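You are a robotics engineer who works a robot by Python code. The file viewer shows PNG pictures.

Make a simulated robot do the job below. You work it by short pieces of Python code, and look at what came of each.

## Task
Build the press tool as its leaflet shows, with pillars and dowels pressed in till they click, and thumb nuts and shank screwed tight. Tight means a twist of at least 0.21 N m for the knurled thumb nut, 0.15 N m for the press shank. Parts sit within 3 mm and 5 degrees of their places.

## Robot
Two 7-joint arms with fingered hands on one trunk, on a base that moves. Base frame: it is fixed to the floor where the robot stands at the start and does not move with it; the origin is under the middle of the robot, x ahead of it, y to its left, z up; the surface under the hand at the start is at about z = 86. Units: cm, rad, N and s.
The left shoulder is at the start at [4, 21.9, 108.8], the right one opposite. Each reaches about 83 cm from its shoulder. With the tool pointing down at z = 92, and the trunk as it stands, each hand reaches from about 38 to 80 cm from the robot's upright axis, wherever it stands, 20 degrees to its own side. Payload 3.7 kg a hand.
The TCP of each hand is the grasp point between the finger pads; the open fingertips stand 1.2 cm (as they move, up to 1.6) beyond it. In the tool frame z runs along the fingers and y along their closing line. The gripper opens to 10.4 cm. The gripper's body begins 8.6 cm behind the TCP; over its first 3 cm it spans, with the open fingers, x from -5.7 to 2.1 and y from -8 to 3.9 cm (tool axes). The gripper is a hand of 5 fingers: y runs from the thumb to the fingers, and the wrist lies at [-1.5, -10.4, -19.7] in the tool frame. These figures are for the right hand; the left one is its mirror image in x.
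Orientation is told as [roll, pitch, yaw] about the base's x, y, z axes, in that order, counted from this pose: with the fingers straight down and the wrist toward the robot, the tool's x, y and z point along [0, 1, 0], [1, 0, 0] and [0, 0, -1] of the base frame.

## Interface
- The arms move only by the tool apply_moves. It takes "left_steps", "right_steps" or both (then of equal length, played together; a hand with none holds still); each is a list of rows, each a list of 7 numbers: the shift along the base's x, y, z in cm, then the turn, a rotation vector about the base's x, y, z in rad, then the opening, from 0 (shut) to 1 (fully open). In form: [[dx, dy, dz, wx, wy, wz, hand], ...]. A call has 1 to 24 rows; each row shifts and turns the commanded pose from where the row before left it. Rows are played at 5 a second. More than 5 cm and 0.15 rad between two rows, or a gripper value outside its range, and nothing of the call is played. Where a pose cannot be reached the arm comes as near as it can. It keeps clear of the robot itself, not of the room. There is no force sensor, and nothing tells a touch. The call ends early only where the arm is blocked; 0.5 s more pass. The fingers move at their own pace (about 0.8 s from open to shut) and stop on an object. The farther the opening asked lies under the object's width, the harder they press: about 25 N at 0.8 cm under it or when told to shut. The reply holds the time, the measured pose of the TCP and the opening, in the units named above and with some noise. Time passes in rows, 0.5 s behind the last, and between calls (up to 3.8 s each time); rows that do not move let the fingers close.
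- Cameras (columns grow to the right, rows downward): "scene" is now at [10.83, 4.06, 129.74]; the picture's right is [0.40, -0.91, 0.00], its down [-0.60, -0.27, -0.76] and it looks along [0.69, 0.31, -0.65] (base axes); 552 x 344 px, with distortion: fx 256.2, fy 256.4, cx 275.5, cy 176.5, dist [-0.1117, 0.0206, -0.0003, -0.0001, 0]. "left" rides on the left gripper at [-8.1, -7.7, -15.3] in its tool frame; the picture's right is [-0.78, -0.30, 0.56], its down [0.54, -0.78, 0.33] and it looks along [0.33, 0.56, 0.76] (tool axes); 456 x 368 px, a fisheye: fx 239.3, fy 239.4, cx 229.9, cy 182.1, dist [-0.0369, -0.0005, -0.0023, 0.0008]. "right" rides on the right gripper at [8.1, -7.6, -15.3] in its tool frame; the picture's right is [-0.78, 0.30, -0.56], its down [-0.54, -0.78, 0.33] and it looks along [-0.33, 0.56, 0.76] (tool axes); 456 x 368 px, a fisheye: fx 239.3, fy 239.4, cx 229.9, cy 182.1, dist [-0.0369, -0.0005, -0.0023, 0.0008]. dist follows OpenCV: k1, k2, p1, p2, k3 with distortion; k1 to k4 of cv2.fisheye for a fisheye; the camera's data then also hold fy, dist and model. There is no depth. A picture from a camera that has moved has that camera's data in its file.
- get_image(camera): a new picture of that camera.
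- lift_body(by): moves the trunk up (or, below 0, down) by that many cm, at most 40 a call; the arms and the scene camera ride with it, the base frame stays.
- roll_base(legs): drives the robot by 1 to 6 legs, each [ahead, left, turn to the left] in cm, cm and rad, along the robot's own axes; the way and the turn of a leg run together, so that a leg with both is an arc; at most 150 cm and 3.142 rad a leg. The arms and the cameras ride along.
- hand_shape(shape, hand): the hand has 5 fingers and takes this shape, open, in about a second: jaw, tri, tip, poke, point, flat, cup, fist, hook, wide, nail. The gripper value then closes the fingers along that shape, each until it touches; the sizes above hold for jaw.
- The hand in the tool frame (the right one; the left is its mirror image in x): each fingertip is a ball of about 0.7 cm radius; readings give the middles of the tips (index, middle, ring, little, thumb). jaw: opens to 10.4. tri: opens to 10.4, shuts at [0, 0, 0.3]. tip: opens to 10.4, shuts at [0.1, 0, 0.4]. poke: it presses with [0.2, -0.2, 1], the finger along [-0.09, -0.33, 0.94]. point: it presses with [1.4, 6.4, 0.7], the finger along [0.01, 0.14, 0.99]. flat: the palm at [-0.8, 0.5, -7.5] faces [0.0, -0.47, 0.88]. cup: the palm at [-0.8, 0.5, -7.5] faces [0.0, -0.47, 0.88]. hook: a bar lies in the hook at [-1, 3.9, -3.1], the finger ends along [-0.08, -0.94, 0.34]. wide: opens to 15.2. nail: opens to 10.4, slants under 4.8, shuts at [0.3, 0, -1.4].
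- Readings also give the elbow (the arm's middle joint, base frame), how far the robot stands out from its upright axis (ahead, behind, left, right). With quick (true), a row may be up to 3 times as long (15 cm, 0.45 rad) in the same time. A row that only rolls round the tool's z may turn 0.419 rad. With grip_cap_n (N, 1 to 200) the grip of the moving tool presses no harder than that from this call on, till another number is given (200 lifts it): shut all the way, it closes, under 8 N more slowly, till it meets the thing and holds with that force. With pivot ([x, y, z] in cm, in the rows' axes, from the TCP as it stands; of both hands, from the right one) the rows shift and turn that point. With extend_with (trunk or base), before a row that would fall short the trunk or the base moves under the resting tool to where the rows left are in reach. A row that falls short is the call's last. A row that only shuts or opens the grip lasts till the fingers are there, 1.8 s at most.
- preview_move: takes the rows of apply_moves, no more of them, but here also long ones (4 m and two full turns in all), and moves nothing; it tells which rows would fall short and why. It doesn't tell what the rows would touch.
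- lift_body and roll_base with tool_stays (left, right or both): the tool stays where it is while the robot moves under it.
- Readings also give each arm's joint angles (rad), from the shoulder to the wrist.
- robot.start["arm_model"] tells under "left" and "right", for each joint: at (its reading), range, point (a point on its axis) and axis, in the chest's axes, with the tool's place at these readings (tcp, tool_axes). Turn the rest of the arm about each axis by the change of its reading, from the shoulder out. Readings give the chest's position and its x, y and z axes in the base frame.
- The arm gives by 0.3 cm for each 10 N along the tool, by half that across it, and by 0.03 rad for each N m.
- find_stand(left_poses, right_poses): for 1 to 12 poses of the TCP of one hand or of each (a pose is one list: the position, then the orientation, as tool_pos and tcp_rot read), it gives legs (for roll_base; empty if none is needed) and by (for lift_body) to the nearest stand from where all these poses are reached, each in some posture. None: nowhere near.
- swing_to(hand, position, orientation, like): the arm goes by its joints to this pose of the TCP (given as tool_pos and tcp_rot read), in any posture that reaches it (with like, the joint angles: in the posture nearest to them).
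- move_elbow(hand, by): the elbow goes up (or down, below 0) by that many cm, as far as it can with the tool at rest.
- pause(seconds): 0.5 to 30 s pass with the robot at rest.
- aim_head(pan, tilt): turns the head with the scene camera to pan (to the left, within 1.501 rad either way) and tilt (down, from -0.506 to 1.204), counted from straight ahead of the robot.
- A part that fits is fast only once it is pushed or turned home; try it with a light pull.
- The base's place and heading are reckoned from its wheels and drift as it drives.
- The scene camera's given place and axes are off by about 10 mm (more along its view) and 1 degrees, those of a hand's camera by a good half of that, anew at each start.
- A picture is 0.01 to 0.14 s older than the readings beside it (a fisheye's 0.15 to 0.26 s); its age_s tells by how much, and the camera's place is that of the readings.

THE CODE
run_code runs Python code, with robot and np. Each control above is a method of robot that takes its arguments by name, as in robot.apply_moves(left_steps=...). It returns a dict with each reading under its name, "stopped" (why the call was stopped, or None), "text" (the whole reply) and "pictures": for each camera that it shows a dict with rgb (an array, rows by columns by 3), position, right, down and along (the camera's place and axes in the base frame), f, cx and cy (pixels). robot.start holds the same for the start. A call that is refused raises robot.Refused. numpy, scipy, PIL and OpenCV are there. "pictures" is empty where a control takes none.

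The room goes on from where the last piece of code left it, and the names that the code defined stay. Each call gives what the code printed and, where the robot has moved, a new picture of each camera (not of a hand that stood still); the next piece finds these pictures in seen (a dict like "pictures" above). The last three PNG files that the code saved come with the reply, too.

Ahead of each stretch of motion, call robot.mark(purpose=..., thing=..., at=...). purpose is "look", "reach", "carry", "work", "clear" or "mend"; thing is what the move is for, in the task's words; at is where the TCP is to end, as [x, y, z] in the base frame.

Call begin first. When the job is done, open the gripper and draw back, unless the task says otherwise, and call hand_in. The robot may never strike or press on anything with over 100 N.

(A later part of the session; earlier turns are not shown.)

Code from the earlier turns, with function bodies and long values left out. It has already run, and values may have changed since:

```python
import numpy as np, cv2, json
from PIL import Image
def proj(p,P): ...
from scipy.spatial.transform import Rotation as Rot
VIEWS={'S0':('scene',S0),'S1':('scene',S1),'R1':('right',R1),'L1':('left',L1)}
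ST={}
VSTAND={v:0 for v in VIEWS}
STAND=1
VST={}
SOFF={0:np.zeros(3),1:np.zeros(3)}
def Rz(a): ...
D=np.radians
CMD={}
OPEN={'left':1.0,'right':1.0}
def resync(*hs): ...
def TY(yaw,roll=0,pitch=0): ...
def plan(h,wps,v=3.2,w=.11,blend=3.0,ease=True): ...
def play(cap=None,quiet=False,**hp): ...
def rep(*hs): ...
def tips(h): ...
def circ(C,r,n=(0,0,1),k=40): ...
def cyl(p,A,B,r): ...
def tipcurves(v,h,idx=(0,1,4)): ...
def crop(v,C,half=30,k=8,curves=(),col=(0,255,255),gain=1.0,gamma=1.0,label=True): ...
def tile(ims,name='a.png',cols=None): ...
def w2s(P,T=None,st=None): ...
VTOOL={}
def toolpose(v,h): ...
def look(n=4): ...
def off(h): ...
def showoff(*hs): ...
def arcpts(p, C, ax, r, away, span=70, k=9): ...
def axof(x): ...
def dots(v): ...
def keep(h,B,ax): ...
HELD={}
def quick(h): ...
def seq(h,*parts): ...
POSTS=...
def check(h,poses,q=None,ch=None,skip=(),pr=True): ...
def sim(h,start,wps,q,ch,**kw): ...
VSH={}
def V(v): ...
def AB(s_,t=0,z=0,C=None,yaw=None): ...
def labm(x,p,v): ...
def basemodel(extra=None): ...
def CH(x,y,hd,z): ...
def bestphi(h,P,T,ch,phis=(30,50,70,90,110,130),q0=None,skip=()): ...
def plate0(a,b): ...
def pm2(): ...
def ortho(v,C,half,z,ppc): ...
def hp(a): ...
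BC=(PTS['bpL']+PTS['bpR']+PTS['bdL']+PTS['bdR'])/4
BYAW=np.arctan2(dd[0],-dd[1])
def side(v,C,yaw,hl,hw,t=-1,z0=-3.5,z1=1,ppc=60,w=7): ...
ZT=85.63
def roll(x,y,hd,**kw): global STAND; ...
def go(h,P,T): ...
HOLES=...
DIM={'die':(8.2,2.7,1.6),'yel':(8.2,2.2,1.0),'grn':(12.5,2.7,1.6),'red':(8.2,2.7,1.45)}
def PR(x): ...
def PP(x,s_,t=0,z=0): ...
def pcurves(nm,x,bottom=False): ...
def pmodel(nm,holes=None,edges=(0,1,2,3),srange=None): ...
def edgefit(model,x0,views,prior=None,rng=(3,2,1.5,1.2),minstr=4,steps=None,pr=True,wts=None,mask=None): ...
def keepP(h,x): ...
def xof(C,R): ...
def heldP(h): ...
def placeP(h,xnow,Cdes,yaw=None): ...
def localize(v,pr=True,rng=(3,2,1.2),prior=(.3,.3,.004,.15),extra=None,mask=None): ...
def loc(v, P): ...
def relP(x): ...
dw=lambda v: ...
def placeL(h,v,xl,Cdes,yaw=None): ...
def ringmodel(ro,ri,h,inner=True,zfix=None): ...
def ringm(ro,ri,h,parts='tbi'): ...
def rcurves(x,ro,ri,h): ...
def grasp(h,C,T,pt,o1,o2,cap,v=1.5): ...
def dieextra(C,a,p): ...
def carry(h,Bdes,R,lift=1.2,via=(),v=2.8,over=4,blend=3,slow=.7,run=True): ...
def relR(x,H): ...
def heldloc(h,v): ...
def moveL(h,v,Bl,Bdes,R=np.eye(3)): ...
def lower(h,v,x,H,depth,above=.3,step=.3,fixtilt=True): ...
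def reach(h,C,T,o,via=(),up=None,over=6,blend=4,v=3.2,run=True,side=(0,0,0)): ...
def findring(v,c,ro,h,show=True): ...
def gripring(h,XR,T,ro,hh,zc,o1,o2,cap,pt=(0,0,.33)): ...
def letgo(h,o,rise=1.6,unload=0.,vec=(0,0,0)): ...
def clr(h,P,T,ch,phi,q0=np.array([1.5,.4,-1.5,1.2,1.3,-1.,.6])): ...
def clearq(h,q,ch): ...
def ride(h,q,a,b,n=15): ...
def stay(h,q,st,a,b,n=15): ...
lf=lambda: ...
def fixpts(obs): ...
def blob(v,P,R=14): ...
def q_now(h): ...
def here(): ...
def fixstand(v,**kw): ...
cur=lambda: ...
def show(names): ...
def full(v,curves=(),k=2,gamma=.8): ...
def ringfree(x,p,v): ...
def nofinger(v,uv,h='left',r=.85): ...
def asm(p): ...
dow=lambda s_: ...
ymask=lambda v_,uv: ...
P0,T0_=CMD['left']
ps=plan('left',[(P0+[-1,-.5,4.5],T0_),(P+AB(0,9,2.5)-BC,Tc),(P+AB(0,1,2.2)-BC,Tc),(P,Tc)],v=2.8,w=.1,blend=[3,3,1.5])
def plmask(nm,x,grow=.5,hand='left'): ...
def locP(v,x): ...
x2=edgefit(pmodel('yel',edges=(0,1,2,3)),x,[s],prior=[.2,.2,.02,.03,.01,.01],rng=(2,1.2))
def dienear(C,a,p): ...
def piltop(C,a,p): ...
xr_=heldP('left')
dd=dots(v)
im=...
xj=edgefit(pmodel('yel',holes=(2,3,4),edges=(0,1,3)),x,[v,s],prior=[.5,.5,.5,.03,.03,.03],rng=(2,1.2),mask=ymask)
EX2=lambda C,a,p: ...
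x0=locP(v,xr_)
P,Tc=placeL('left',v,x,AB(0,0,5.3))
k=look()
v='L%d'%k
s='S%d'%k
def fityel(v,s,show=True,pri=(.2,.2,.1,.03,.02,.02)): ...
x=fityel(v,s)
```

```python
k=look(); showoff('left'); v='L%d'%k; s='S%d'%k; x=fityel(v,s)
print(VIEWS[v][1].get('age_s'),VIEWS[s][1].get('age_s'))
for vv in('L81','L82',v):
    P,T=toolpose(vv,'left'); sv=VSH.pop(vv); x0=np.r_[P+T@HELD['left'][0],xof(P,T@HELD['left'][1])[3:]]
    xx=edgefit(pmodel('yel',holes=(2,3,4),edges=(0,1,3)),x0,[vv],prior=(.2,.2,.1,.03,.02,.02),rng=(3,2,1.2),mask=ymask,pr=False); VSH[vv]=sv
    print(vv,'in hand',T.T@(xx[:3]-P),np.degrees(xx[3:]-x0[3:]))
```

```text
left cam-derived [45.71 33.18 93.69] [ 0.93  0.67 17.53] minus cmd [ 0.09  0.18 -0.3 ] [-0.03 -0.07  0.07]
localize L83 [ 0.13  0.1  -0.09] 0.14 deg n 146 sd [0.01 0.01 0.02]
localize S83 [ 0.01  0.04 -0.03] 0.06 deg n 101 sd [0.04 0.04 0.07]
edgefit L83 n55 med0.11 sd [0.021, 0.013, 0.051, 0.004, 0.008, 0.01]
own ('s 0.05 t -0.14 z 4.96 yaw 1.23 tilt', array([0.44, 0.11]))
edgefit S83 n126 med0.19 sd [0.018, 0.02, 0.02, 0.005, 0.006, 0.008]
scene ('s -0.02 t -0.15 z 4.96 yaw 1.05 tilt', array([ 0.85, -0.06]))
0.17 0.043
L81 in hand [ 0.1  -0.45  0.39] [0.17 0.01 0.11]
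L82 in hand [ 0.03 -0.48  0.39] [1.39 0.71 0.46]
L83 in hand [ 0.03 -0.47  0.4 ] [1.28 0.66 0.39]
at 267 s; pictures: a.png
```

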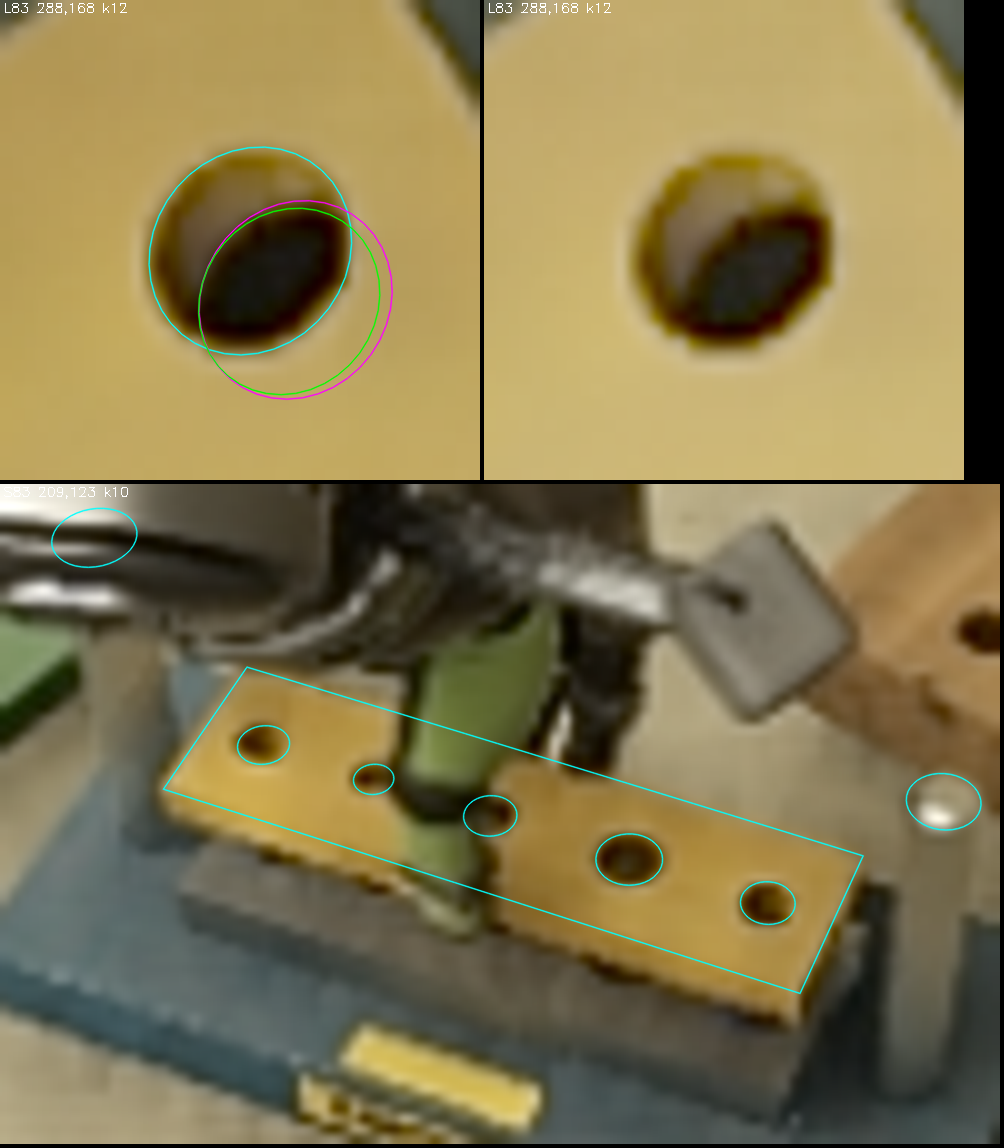

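```python
def nudge(h,ds=0,dt=0,dz=0,dyaw=0,C=None,n=2,settle=1,R=None):
    P,T=CMD[h]; R=(np.eye(3) if R is None else R)@Rz(D(dyaw)); C=P if C is None else C
    Pn=C+R@(P-C)+(AB(ds,dt,dz)-BC); rv=Rot.from_matrix(R).as_rotvec()
    ps=[(P+(Pn-P)*(i+1)/n,Rot.from_rotvec(rv*(i+1)/n).as_matrix()@T,OPEN[h]) for i in range(n)]
    play(**{h:ps+ps[-1:]*settle},quiet=True); k=look(); showoff(h); return ('L' if h=='left' else 'R')+str(k),'S%d'%k
v,s=nudge('left',ds=-.03,dt=.15,dz=.03,dyaw=-.7); x=fityel(v,s)
```

```text
left cam-derived [45.81 33.2  93.76] [ 1.02  0.91 16.91] minus cmd [ 0.04  0.13 -0.26] [-0.02  0.18  0.14]
localize L84 [ 0.1  -0.    0.01] 0.09 deg n 150 sd [0.01 0.01 0.02]
localize S84 [0.   0.01 0.  ] -0.01 deg n 101 sd [0.04 0.04 0.07]
edgefit L84 n55 med0.13 sd [0.022, 0.014, 0.051, 0.004, 0.008, 0.01]
own ('s -0.05 t 0.02 z 4.95 yaw 0.24 tilt', array([0.53, 0.2 ]))
edgefit S84 n127 med0.11 sd [0.018, 0.021, 0.02, 0.005, 0.006, 0.008]
scene ('s -0.05 t -0.04 z 4.95 yaw 0.26 tilt', array([ 0.82, -0.12]))
at 268 s; pictures: scene, a.png
```

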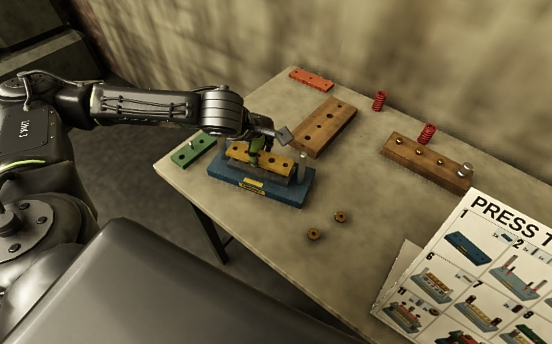

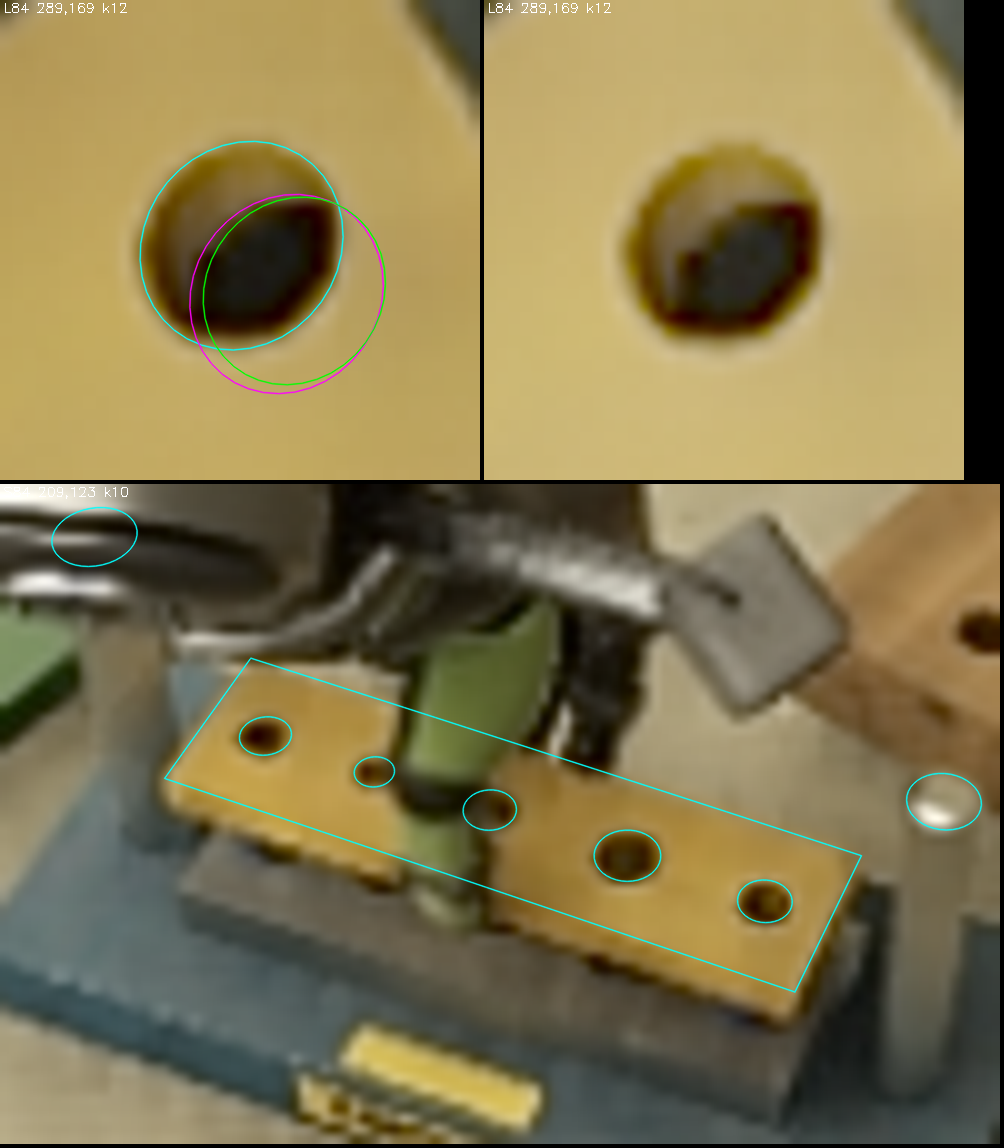

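```python
P,T=CMD['left']; Tn=Rot.from_rotvec(D(-.4)*(AB(0,1)-BC)).as_matrix()@Rz(D(-.2))@T; dd=AB(.04,0)-BC
play(left=[(P+dd-[0,0,z],Tn,0.) for z in(.05,.25,.5,.5)],quiet=True); k=look(); showoff('left'); v='L%d'%k; s='S%d'%k; x=fityel(v,s,pri=(.2,.2,.2,.03,.04,.04))
```

```text
left cam-derived [45.92 33.23 93.25] [ 0.62  0.62 16.47] minus cmd [ 0.14  0.2  -0.27] [ 0.06 -0.09 -0.09]
localize L85 [ 0.17  0.03 -0.03] 0.13 deg n 145 sd [0.01 0.01 0.02]
localize S85 [ 0.01  0.03 -0.01] 0.00 deg n 101 sd [0.04 0.04 0.07]
edgefit L85 n55 med0.11 sd [0.023, 0.013, 0.058, 0.004, 0.01, 0.011]
own ('s -0.09 t 0.08 z 4.44 yaw -0.23 tilt', array([-0.56, -0.27]))
edgefit S85 n127 med0.16 sd [0.018, 0.02, 0.02, 0.005, 0.005, 0.008]
scene ('s -0.08 t -0.00 z 4.44 yaw 0.03 tilt', array([-0.53, -0.1 ]))
at 269 s; pictures: scene, left, a.png
```

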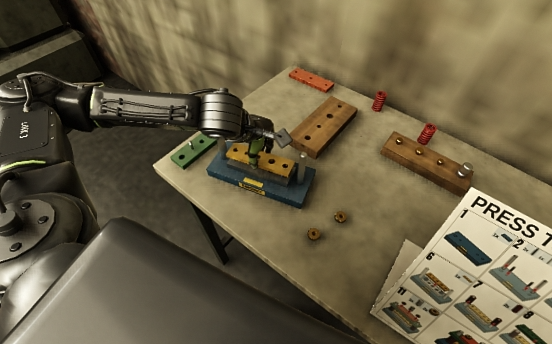

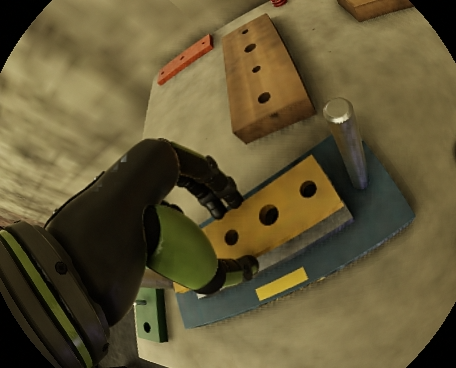

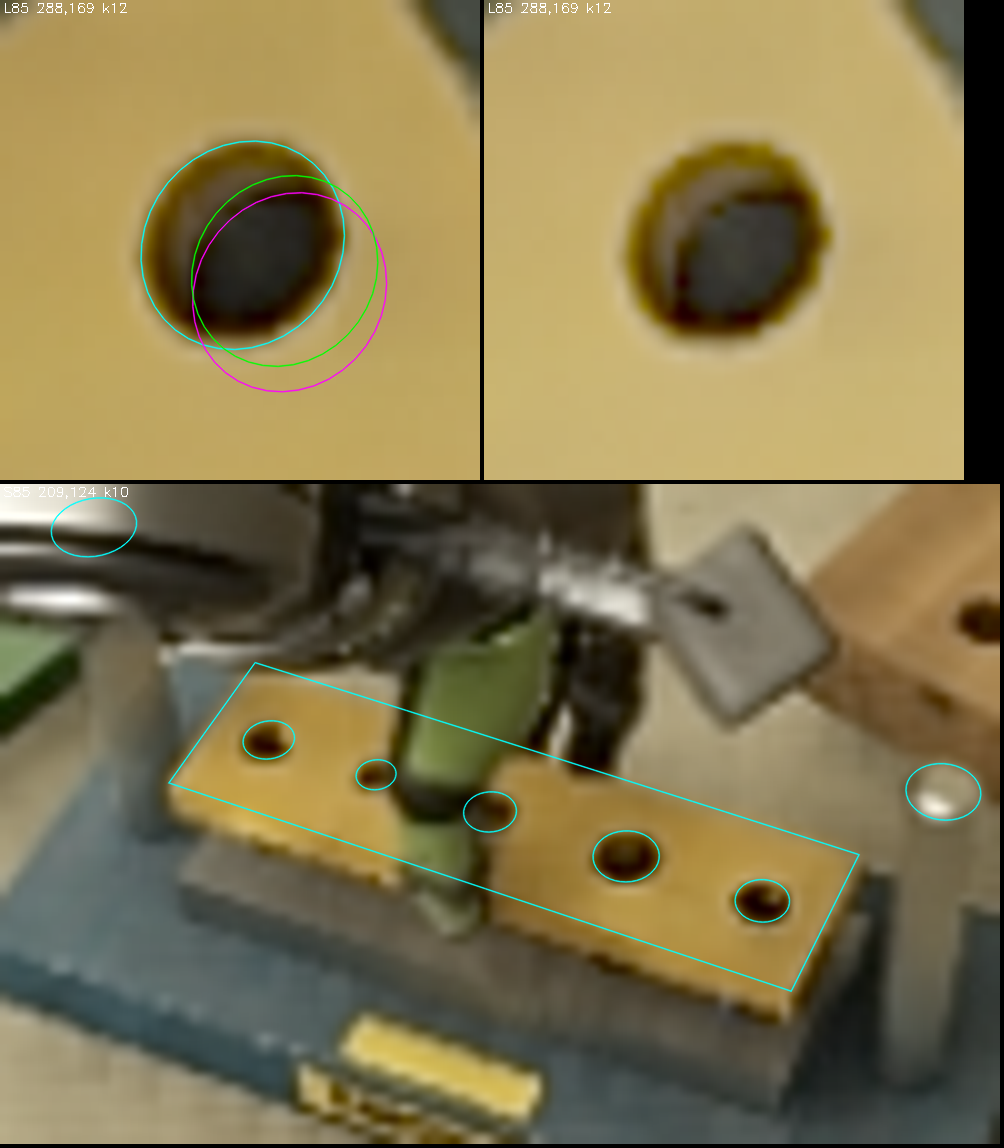

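```python
RP=go('left',(56,39,102),TY(-25,10))
P,T=CMD['left']; dd=AB(.04,-.03)-BC; e0=off('left')[0].copy()
play(left=[(P+dd-[0,0,z],T,0.) for z in(.3,.6,.85)],quiet=True); quick('left'); print('give',off('left')[0]-e0,relP(heldP('left')))
robot.mark(purpose='clear',thing='yellow stripper plate',at=[56,39,102])
P,T=CMD['left']
ps=seq('left',[(P,T,.46),(P,T,.56)],([(P+[0,0,3.5],T,.56),(P+AB(0,4,9)-BC,None,.5),RP+(.45,)],dict(v=3,blend=3)))
check('left',ps); play(left=ps); k=look(); v='L%d'%k; s='S%d'%k
XYF=np.r_[AB(0,0,3.6),BYAW,0,0]
localize(v,extra=EX2,mask=plmask('yel',XYF,.15)); localize(s,mask=plmask('yel',XYF,.15))
x=edgefit(pmodel('yel',holes=(1,2,3),edges=(0,1,2,3)),XYF,[v,s],prior=[.3,.3,.3,.03,.03,.03],rng=(3,2,1.2)); print(relP(x))
tile([crop(v,x[:3],(70,90),4,lambda p:pcurves('yel',x,True),gamma=.7),crop(s,x[:3],(45,33),8,lambda p:pcurves('yel',x,False),gamma=.7)])
```

```text
give [ 0.01  0.04 -0.05] ('s -0.06 t 0.25 z 3.55 yaw -0.76 tilt', array([-0.63, -0.45]))
left 14 rows; clear: leaf 24.4(cam,0), pilL 4.8(hand,1) | margin 0.23 j4 | end q [ 1.51  1.1  -1.45  1.79  1.38 -1.    0.02] phi 86 elb [ 18.  53. 120.] miss 0.0
t273.7 left [55.58, 39.13, 102.15] rpy [ 10.03   0.06 -24.41] err [ 0.09  0.09 -0.12] [ 0.11 -0.05 -0.07] w 4.73 elb [18.07, 52.57, 119.86] q [1.48, 1.1, -1.43, 1.79, 1.36, -1.0, 0.02] chestz 120.99
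localize L86 [ 0.19  0.39 -0.02] -0.47 deg n 146 sd [0.01 0.01 0.02]
localize S86 [ 0.03  0.04 -0.05] -0.01 deg n 122 sd [0.04 0.04 0.07]
edgefit L86 n100 med0.21 S86 n100 med0.18 sd [0.006, 0.008, 0.018, 0.001, 0.004, 0.012]
('s -0.07 t 0.06 z 3.62 yaw 0.01 tilt', array([ 0.07, -0.78]))
at 274 s; pictures: scene, left, a.png
```

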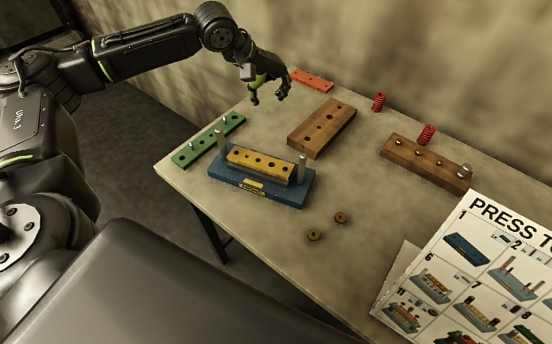

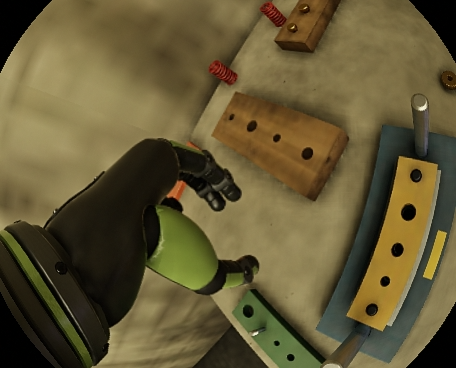

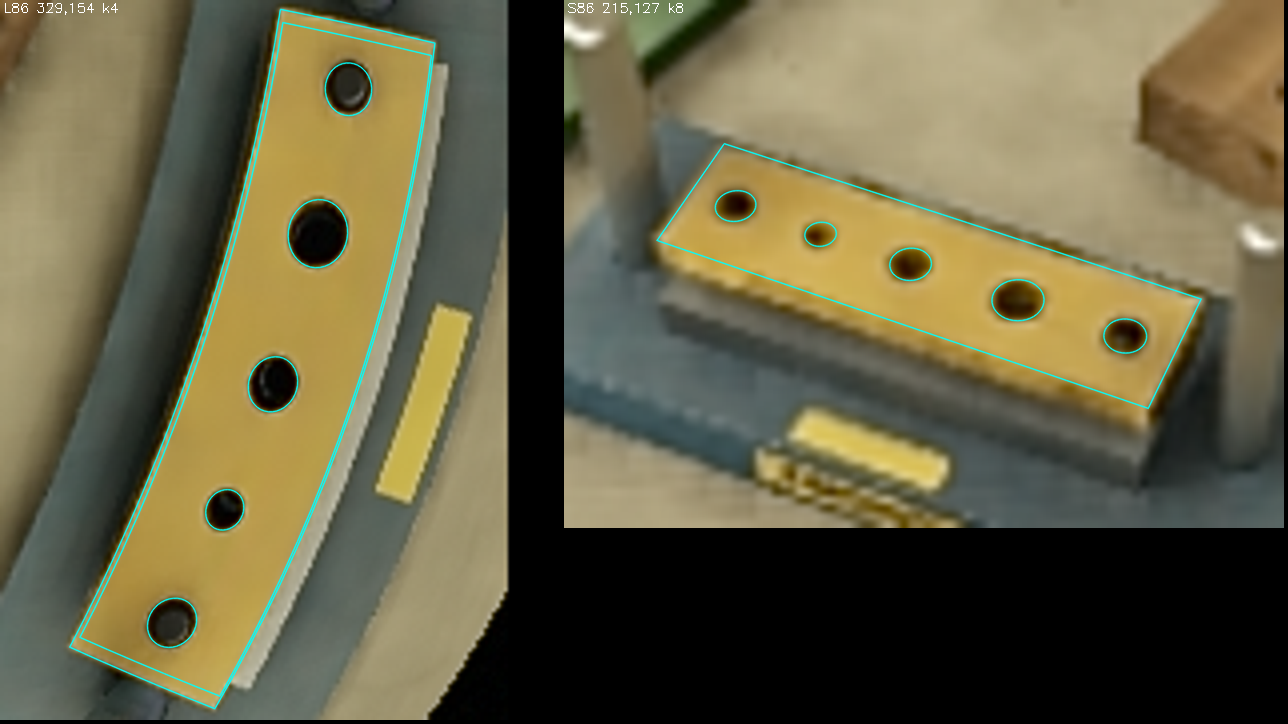

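```python
XYF=np.r_[AB(-.05,.04,3.6),BYAW,0,0]
def yelextra(C,a,p):
    x=np.r_[AB(-.05,.04,3.6,C,a),a,0,0]; hl,hw,th=DIM['yel']; s_=np.linspace(-.93,.93,22)*hl; t=np.linspace(-.8,.8,7)*hw; aa=np.linspace(0,2*np.pi,15)[:-1]
    return [PP(x,s_,hw,-.04)]+[PP(x,c+r*np.cos(aa),r*np.sin(aa)) for c,r in HOLES['yel'][1:4]]
SP={'A':np.array([91,21.5,ZT]),'B':np.array([86.5,3.6,ZT])}
ims=[]
for n,c in SP.items():
    for vv in('L86','L72','L59','S86','S68'):
        ims.append(crop(vv,c+[0,0,3],(20,20),7,lambda p:cyl(p,c,c+[0,0,6.1],1.35),gamma=.7))
tile(ims,cols=5)
```

```text
at 274 s; pictures: a.png
```

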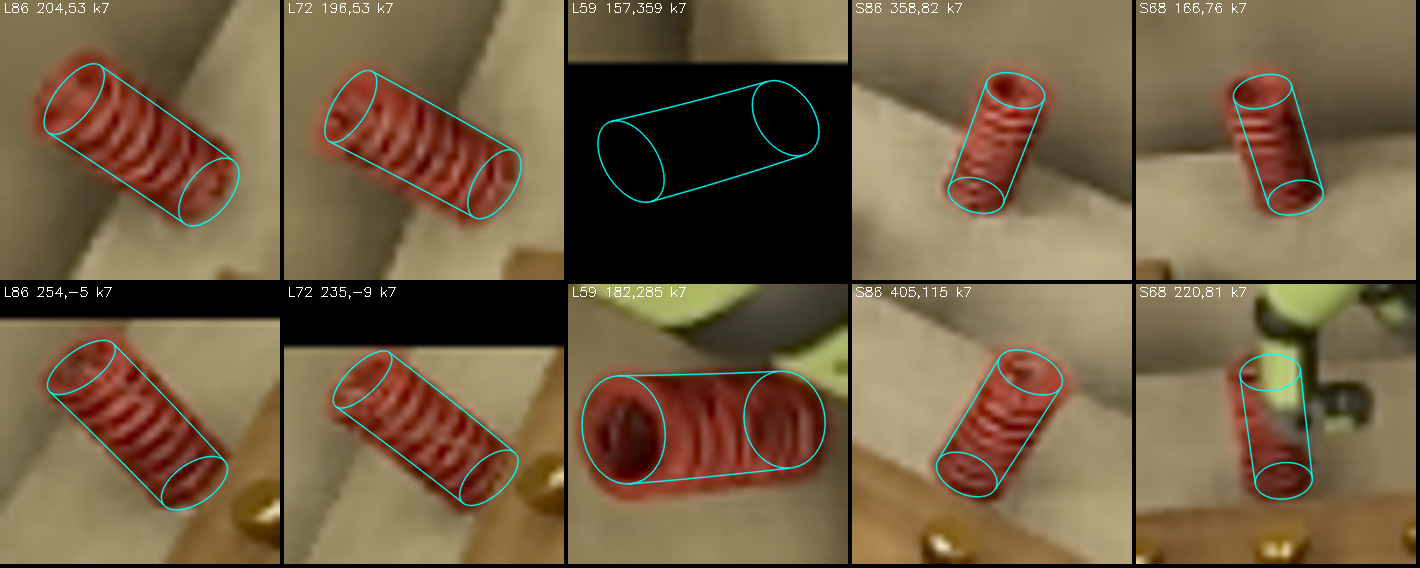

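```python
qL=np.array(ST['left_joint angles']); PTT=np.array([0,-.08,.35])
for hd in(-35,-42):
    st=ride('left',qL,here(),(10,0,hd,120.9)); ch=CH(10,0,hd,120.9)
    for yw,al in((-70,20),(-60,20),(-80,15)):
        Tt=TY(yw,al); C=SP['A']+[0,0,4.6]-Tt@PTT; print(hd,yw,al,end=' ')
        sim('left',st,[(C+[-2,0,7],Tt),(C,Tt)],qL,ch,skip=('sgA',))
for hd in(-28,-35):
    st=ride('left',qL,here(),(10,0,hd,120.9)); ch=CH(10,0,hd,120.9)
    for yw,al in((-45,0),(-30,0)):
        Tt=TY(yw,al); C=SP['B']+[0,0,4.6]-Tt@PTT; print(hd,yw,al,end=' ')
        sim('left',st,[(C+[-2,0,7],Tt),(C,Tt)],qL,ch,skip=('sgB',))
ch=CH(10,0,14,120.9)
for s_,yw,al in((10.5,-10,20),(10.5,10,20),(-10.5,-10,0),(-10.5,10,0)):
    Tt=TY(yw,al); C=AB(s_,0,4.6)-Tt@PTT; print(s_,yw,al,end=' ')
    sim('left',CMD['left'],[(C+[3,0,12],Tt),(C+[0,0,11],Tt),(C,Tt)],qL,ch)
```

```text
ride left leaf 6.1(cam) end [ 69.58  -8.   102.35] yaw -73
-35 -70 20 left 16 rows; clear: leaf 6.5(cam,0), wall 0.8(hand,15) | margin 0.62 j4 | end q [ 1.17  1.13 -1.32  0.66  2.14 -0.86 -1.49] phi 93 elb [ 54.  31. 116.] miss 0.0
-35 -60 20 left 16 rows; clear: leaf 6.4(cam,0), wall 0.4(hand,15) | margin 0.73 j4 | end q [ 1.18  1.19 -1.39  0.83  1.99 -0.7  -1.16] phi 96 elb [ 53.  32. 116.] miss 0.0
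-35 -80 15 left 16 rows; clear: leaf 6.6(cam,0), wall 1.6(hand,13) | margin 0.11 j4 | end q [ 1.27  0.91 -1.21  0.15  2.12 -1.23 -1.84] phi 81 elb [ 56.  24. 115.] miss 1.3
ride left leaf 5.2(cam) end [ 68.11 -15.17 102.35] yaw -80
-42 -70 20 left 18 rows; clear: leaf 5.4(cam,0), wall 0.8(hand,17) | margin 0.50 j5 | end q [ 1.16  1.36 -1.5   0.79  2.36 -0.77 -1.54] phi 106 elb [ 54.  31. 118.] miss 0.0
-42 -60 20 left 18 rows; clear: leaf 5.3(cam,0), wall 0.4(hand,17) | margin 0.69 j5 | end q [ 1.19  1.4  -1.54  0.94  2.17 -0.62 -1.2 ] phi 107 elb [ 53.  32. 118.] miss 0.0
-42 -80 15 left 18 rows; clear: leaf 5.4(cam,0), wall 0.7(hand,17) | margin 0.10 j4 | end q [ 1.21  1.06 -1.36  0.13  2.36 -1.24 -1.89] phi 317 elb [ 58.  23. 115.] miss 0.1
ride left leaf 8.5(cam) end [ 70.16  -0.71 102.35] yaw -66
-28 -45 0 left 10 rows; clear: leaf 9.0(cam,0), wall 2.8(hand,9) | margin 0.76 j4 | end q [ 1.29  0.76 -1.37  0.82  1.63 -0.81 -0.35] phi 86 elb [ 54.  25. 115.] miss 0.0
-28 -30 0 left 10 rows; clear: leaf 8.8(cam,0), wall 2.8(hand,9) | margin 0.75 j4 | end q [ 1.3   0.8  -1.44  0.97  1.35 -0.78  0.18] phi 89 elb [ 54.  26. 115.] miss 0.0
ride left leaf 6.1(cam) end [ 69.58  -8.   102.35] yaw -73
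-35 -45 0 left 11 rows; clear: leaf 6.6(cam,0), wall 2.8(hand,10) | margin 0.74 j4 | end q [ 1.26  1.   -1.41  1.    1.64 -0.76 -0.26] phi 91 elb [ 55.  27. 116.] miss 0.0
-35 -30 0 left 11 rows; clear: leaf 6.5(cam,0), wall 2.8(hand,10) | margin 0.74 j4 | end q [ 1.28  1.02 -1.46  1.13  1.33 -0.75  0.27] phi 93 elb [ 55.  27. 116.] miss 0.0
10.5 -10 20 left 12 rows; clear: leaf 13.6(cam,11), pilR -1.4(hand,11) | margin 0.22 j4 | end q [ 1.37  0.7  -1.69  2.25  0.57 -1.5   1.09] phi 89 elb [ 28.  47. 116.] miss 0.0
10.5 10 20 left 12 rows; clear: leaf 9.6(cam,11), pilR -1.5(hand,11) | margin 0.14 j6 | end q [ 1.4   0.56 -1.71  2.16  0.66 -1.75  1.41] phi 90 elb [ 32.  44. 116.] miss 0.0
-10.5 -10 0 left 10 rows; clear: leaf 34.8(cam,0), pilL -1.2(hand,9) | margin 0.40 j4 | end q [ 1.3   1.5  -1.57  2.07  1.27 -0.71  0.26] phi 98 elb [  5.  54. 120.] miss 0.0
-10.5 10 0 left 12 rows; clear: leaf 34.4(cam,0), pilL -1.3(hand,11) | margin 0.29 j4 | end q [ 1.3   1.47 -1.58  2.18  0.89 -0.88  0.88] phi 97 elb [  6.  54. 120.] miss 0.0
at 274 s; pictures: none, as the robot has not moved
```

```python
robot.mark(purpose='reach',thing='red spring by the wall',at=[91,21.5,91])
roll(10,0,-33); resync(); SOFF[STAND]=SOFF[9].copy()
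k=look(); rep('left'); s='S%d'%k
obs=[]
TS=TY(-62,25); C=SP['A']+[0,0,5.2]-TS@PTT
ps=reach('left',C+[-1.2,0,4.5],TS,.45,over=4,side=(-5,-3,0),run=False)
Image.fromarray(full(s,lambda p:cyl(p,SP['A'],SP['A']+[0,0,6.1],1.5)+cyl(p,SP['B'],SP['B']+[0,0,6.1],1.5)+lf()+[np.c_[np.full(9,96),np.linspace(-30,55,9),np.full(9,ZT)]])).save('a.png')
```

```text
rolled in 2.3 s None {} at [10.26 -0.18] -34.0 stands out [59.5, 30.9, 56.0, 59.9]
t276.0 left [69.82, -6.99, 102.31] rpy [  9.97   0.11 -71.05] err [0. 0. 0.] [0. 0. 0.] w 4.73 elb [53.85, 29.59, 119.96] q [1.48, 1.1, -1.43, 1.79, 1.36, -1.0, 0.02] chestz 120.92
left 14 rows; clear: leaf 6.9(cam,0), wall 2.3(hand,13) | margin 0.73 j4 | end q [ 1.3   1.26 -1.42  1.03  1.81 -0.71 -1.03] phi 93 elb [ 51.  34. 118.] miss 0.0
at 276 s; pictures: scene, right, left, a.png
```

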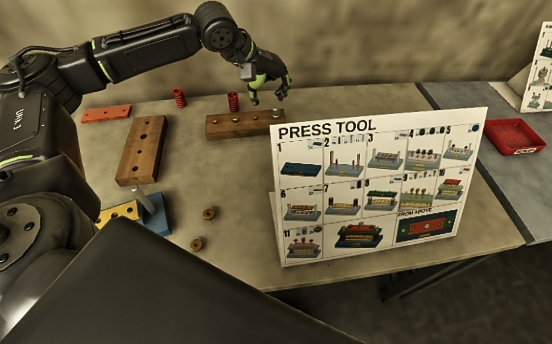

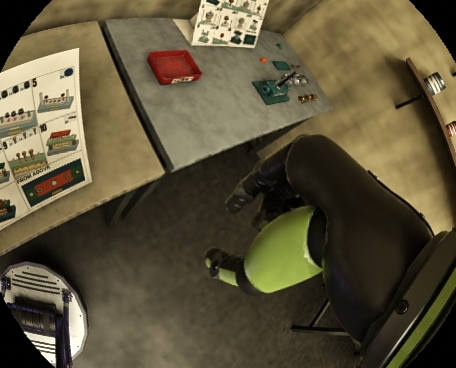

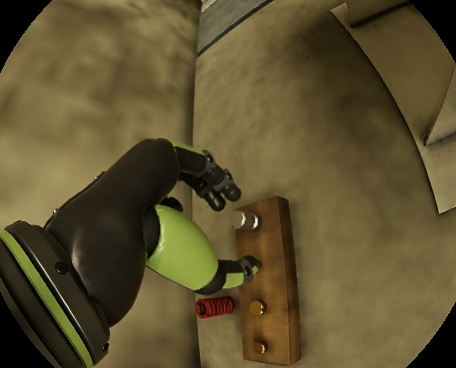

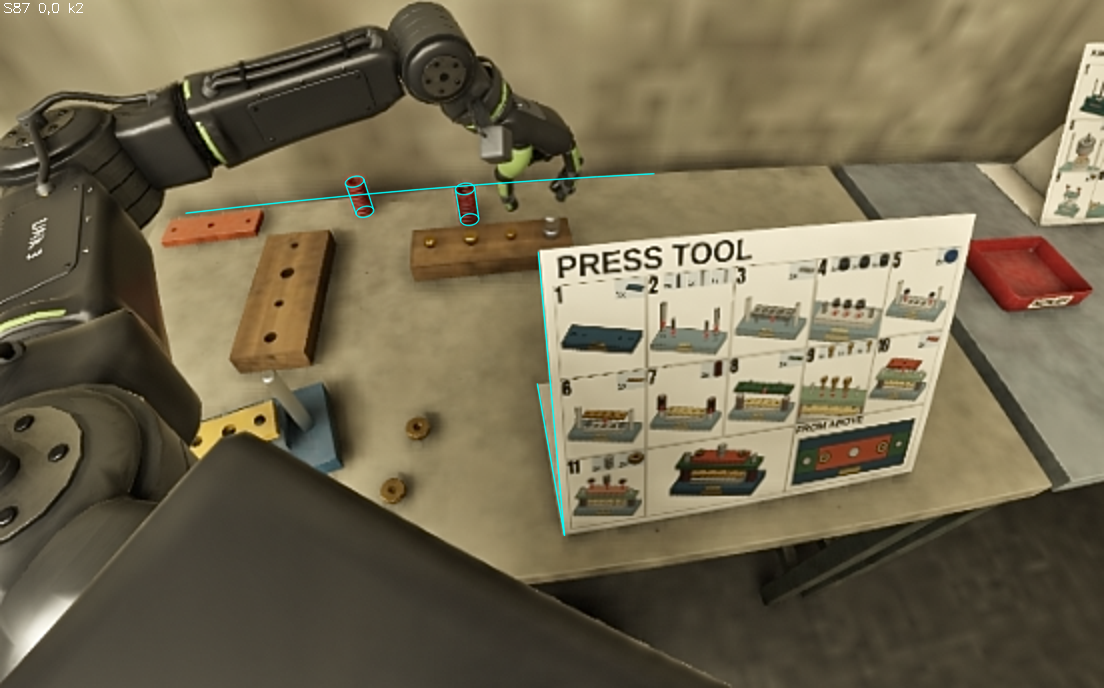

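```python
vs=reach('left',C+[-1.2,0,4.0],TS,.47,over=4,side=(-5,-3,0)); v=vs[0]
def springm(parts='sbti',spans=(.4,5.6)):
    def m(x,p,v_):
        B=x[:3]; ax=axof(x); r,L,ri=(x[5],x[6],x[7]) if len(x)>5 else (SPR,SPL,SPI); out=[]
        d=p['position']-B; d=d-ax*(d@ax); dist=np.linalg.norm(d); d/=dist; s_=np.cross(ax,d); t=np.linspace(spans[0],spans[1],16)[:,None]
        if 's' in parts:
            for sg in(1,-1): out.append(B+t*ax+r*(sg*s_*np.sqrt(1-(r/dist)**2)+d*r/dist))
        if 'b' in parts: out.append(arcpts(p,B+ax*.1,ax,r,d,70,13))
        if 't' in parts: out.append(arcpts(p,B+ax*(L-.1),ax,r,-d,70,13))
        if 'i' in parts: out.append(circ(B+ax*L,ri,ax,k=15)[:-1])
        return out
    return m
SPR,SPL,SPI=1.5,6.1,1.1
def scurves(x): 
    r,L,ri=(x[5],x[6],x[7]) if len(x)>5 else (SPR,SPL,SPI)
    return lambda p: cyl(p,x[:3],x[:3]+axof(x)*L,r)+[circ(x[:3]+axof(x)*L,ri,axof(x))]
xs=edgefit(springm('sbt'),np.r_[SP['A'],0,0,1.5,6.1,1.1],[v],prior=[.6,.6,.01,.001,.001,.15,.2,.1],rng=(7,4,2,1.5)); print(xs)
tile([crop(v,xs[:3]+[0,0,5],(75,60),5,lambda p:scurves(xs)(p)+dots(v)+tipcurves(v,'left'),gamma=.7),crop(v,xs[:3]+[0,0,3.5],(45,35),8,gamma=.7)])
```

```text
left 14 rows; clear: leaf 6.9(cam,0), wall 2.3(hand,13) | margin 0.73 j4 | end q [ 1.29  1.26 -1.42  1.02  1.82 -0.7  -1.04] phi 94 elb [ 51.  34. 118.] miss 0.0
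t279.8 left [89.76, 20.49, 95.29] rpy [ 24.52   0.   -62.51] err [-0.21  0.11 -0.07] [-0.13  0.34 -0.16] w 4.98 elb [50.81, 34.35, 117.67] q [1.24, 1.26, -1.36, 1.03, 1.79, -0.71, -1.03] chestz 121.24
left tri [[-0.91, 3.22, 0.45], [0.9, 3.19, 0.4], [2.54, -0.69, -5.52], [3.68, -0.83, -6.22], [-0.05, -3.23, 0.37]]
left cam-derived [89.97 20.78 95.01] [ 24.61   0.15 -62.53] minus cmd [ 0.    0.4  -0.35] [ 0.05  0.33 -0.18]
edgefit L88 n56 med0.25 sd [0.027, 0.008, 0.01, 0.001, 0.001, 0.009, 0.035, 0.1]
[91.33 21.69 85.63 -0.    0.    1.6   5.63  1.1 ]
at 280 s; pictures: scene, left, a.png
```

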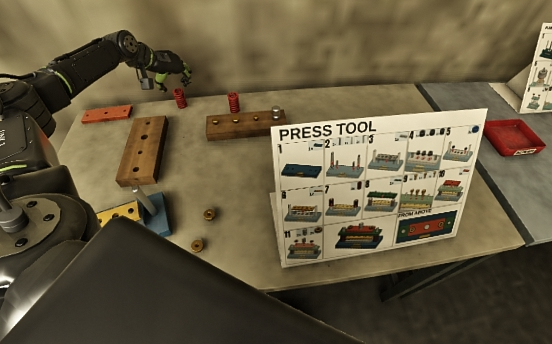

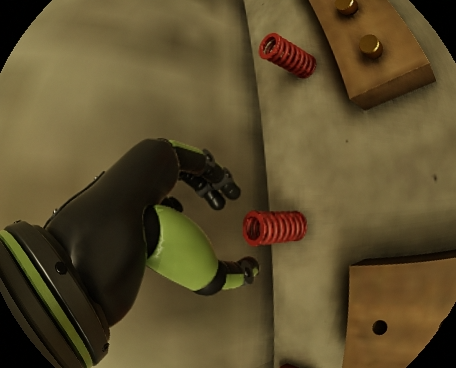

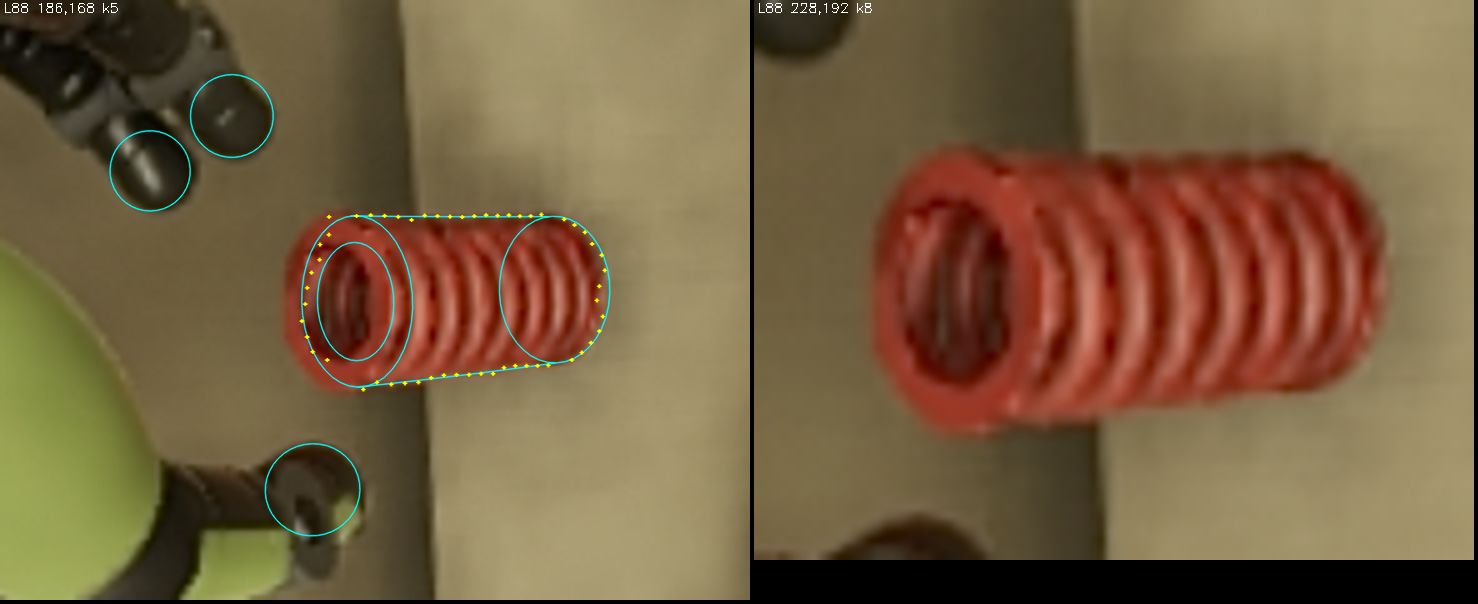

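```python
def derive(v,fn,suf='r'):
    cam,p=VIEWS[v]; q=dict(p); a=np.asarray(p['rgb'],float); g=fn(a); q['rgb']=np.repeat(g[...,None],3,2); n=v+suf
    VIEWS[n]=(cam,q); VSTAND[n]=VSTAND[v]; VST[n]=VST[v]; VTOOL[n]=VTOOL[v]
    if v in VSH: VSH[n]=VSH[v]
    else: VSH.pop(n,None)
    return n
redf=lambda a: np.clip(((a[...,0]-a[...,1])/(a[...,0]+a[...,1]+25)-.08)/.28,0,1)*200
vr=derive(v,redf); sr=derive(vs[2],redf)
xs=edgefit(springm('sbt'),np.r_[xs[:5],1.6,6.1,1.1],[vr],prior=[.6,.6,.01,.001,.001,.15,.3,.1],rng=(4,2,1.5)); print(xs)
xs2=edgefit(springm('sbti'),xs,[v],prior=[.6,.6,.01,.001,.001,.15,.3,.1],rng=(1.5,1.2)); print(xs2)
xs3=edgefit(springm('sbt'),xs,[vr,sr],prior=[.6,.6,.3,.001,.001,.15,.3,.1],rng=(3,2,1.5)); print(xs3)
xb=edgefit(springm('sbt'),np.r_[SP['B'],0,0,1.6,6.1,1.1],[vr],prior=[.6,.6,.01,.001,.001,.15,.3,.1],rng=(5,2,1.5)); print(xb)
tile([crop(v,xs[:3]+[0,0,3.5],(45,35),8,lambda p:scurves(xs2)(p),gamma=.7),crop(vr,xs[:3]+[0,0,3.5],(45,35),8,lambda p:scurves(xs)(p),gamma=.7)])
```

```text
edgefit L88r n58 med0.18 sd [0.026, 0.007, 0.01, 0.001, 0.001, 0.009, 0.028, 0.1]
[91.4  21.69 85.63 -0.    0.    1.62  6.17  1.1 ]
edgefit L88 n72 med0.21 sd [0.026, 0.007, 0.01, 0.001, 0.001, 0.008, 0.026, 0.016]
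[91.36 21.68 85.63 -0.   -0.    1.61  6.14  1.1 ]
edgefit L88r n58 med0.19 S88r n58 med0.20 sd [0.054, 0.007, 0.061, 0.001, 0.001, 0.009, 0.034, 0.1]
[91.58 21.69 85.43 -0.    0.    1.64  6.21  1.1 ]
edgefit L88r n58 med0.10 sd [0.018, 0.024, 0.01, 0.001, 0.001, 0.009, 0.025, 0.1]
[86.65  3.89 85.63 -0.   -0.    1.57  6.21  1.1 ]
at 280 s; pictures: a.png
```

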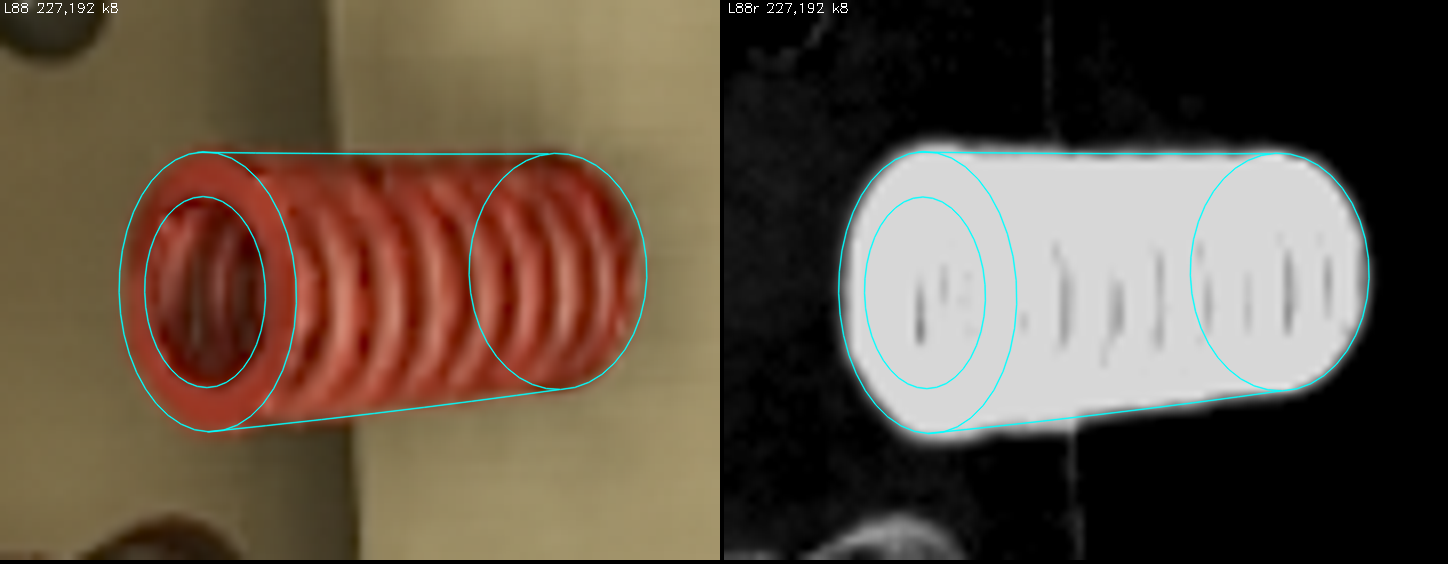

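```python
SPR,SPL,SPI=1.6,6.12,1.1; XS=np.r_[91.42,21.69,ZT,0,0]
vs=grasp('left',XS[:3]+[0,0,5.05],TS,(0,0,.37),.46,.42,8); v=vs[0]; vr=derive(v,redf)
def nof3(v_,uv,h='left',r=.9):
    if v_[0]!='L': return np.ones(len(uv),bool)
    P,T=toolpose(v_,h); p=V(v_); ok=np.ones(len(uv),bool)
    if v_ in VSH: P=loc(v_,P)
    for i in(0,1,4):
        C=P+T@np.array(VST[v_][h+'_fingertips'][i]); c=proj(p,C); rr=np.linalg.norm(proj(p,circ(C,r if i==4 else r*.8,C-p['position']))-c,axis=1).mean(); ok&=np.linalg.norm(uv-c,axis=1)>rr
    return ok
x=edgefit(springm('sbt'),XS,[vr],prior=[.3,.3,.1,.03,.03],rng=(4,2,1.5),mask=nof3); print(x[:3]-XS[:3],np.degrees(x[3:5]))
keep('left',x[:3],axof(x)); print(HELD['left'])
tile([crop(v,x[:3]+[0,0,3.5],(55,45),7,lambda p:scurves(x)(p)+dots(vr),gamma=.7),crop(vs[2],x[:3]+[0,0,3.5],(25,25),10,lambda p:scurves(x)(p),gamma=.7)])
```

```text
t282.8 left [91.45, 20.45, 91.19] rpy [ 24.87  -0.17 -62.57] err [ 0.01  0.09 -0.17] [-0.16  0.37 -0.32] w 2.6 elb [52.05, 32.28, 115.6] q [1.18, 1.17, -1.34, 0.88, 1.88, -0.67, -1.16] chestz 120.4
left tri [[-0.76, 1.94, 0.5], [0.9, 1.89, 0.43], [2.57, -0.7, -6.14], [3.58, -0.82, -6.69], [0.06, -2.17, 0.35]]
left cam-derived [91.47 20.46 91.17] [ 24.89  -0.18 -62.52] minus cmd [ 0.02  0.09 -0.19] [-0.16  0.35 -0.27]
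edgefit L89r n43 med0.17 sd [0.033, 0.013, 0.037, 0.017, 0.005]
[ 0.   -0.16  0.07] [ 1.71 -0.28]
(array([-2.11, -0.15,  5.05]), array([ 0.44,  0.02, -0.9 ]))
at 283 s; pictures: scene, left, a.png
```

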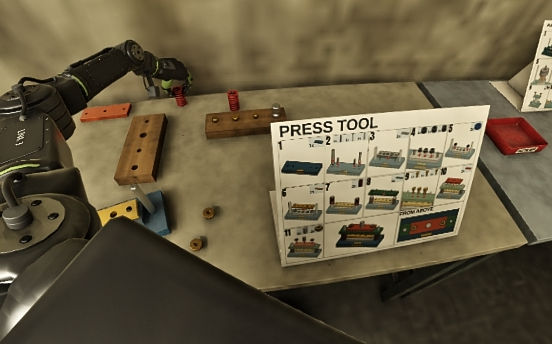

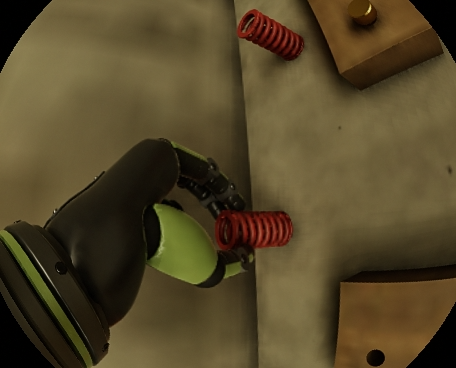

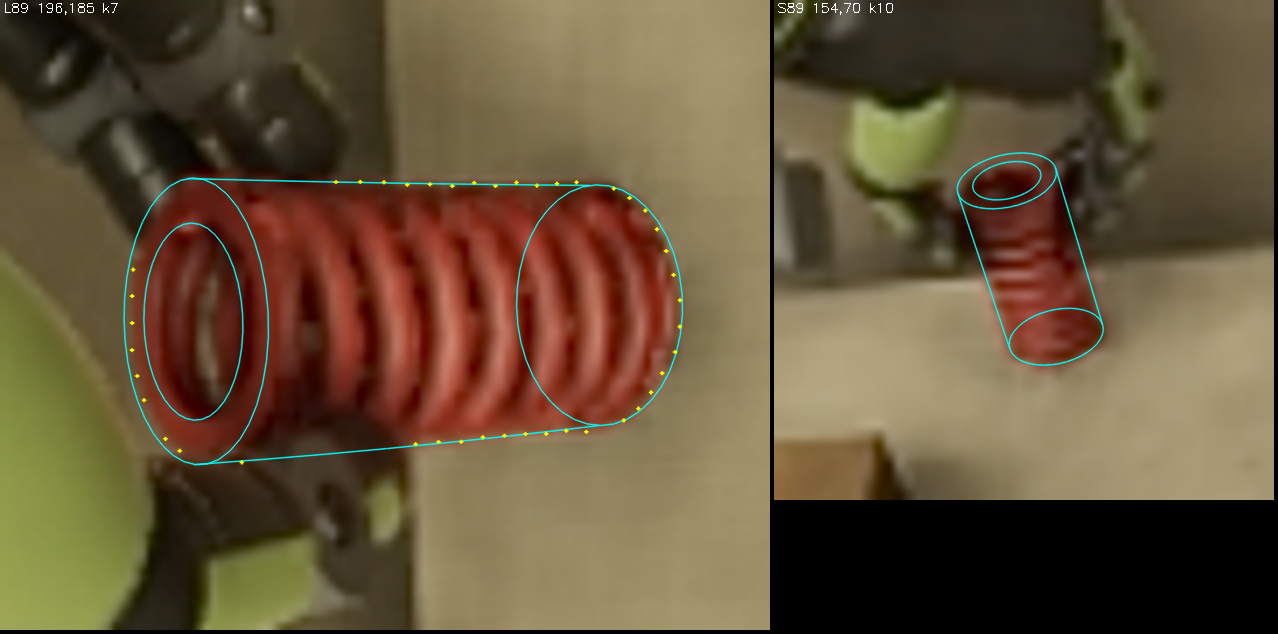

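```python
POSTS.pop('sgA',None); P0,T0_=CMD['left']
for P_,yw in(((72,3,105.5),-58),((72,7,105.5),-55),((72,10,105.5),-52)):
    ps=seq('left',([(P0+[0,0,1.5],None)],dict(v=.8,ease=False)),([(w2s([87,19,100]),None),go('left',P_,TY(yw,25))],dict(blend=5))); Q=check('left',ps)
    ride('left',Q[-1],here(),(10,0,14,121))
```

```text
left 14 rows; clear: leaf 7.3(cam,13), wall 0.9(hand,0) | margin 0.51 j4 | end q [ 1.5   1.29 -1.36  2.01  1.04 -1.18  0.21] phi 84 elb [ 51.  35. 120.] miss 0.0
ride left leaf 7.8(cam) end [ 50.33  47.62 106.38] yaw -11
left 13 rows; clear: leaf 9.6(cam,12), wall 0.9(hand,0) | margin 0.47 j4 | end q [ 1.49  1.4  -1.35  2.04  1.06 -1.16  0.2 ] phi 85 elb [ 49.  37. 120.] miss 0.0
ride left  end [ 47.41  50.35 106.38] yaw -8
left 13 rows; clear: leaf 11.4(cam,12), wall 0.9(hand,0) | margin 0.45 j4 | end q [ 1.48  1.47 -1.34  2.06  1.07 -1.16  0.2 ] phi 85 elb [ 47.  39. 120.] miss 0.0
ride left  end [ 45.23  52.41 106.38] yaw -5
at 283 s; pictures: none, as the robot has not moved
```

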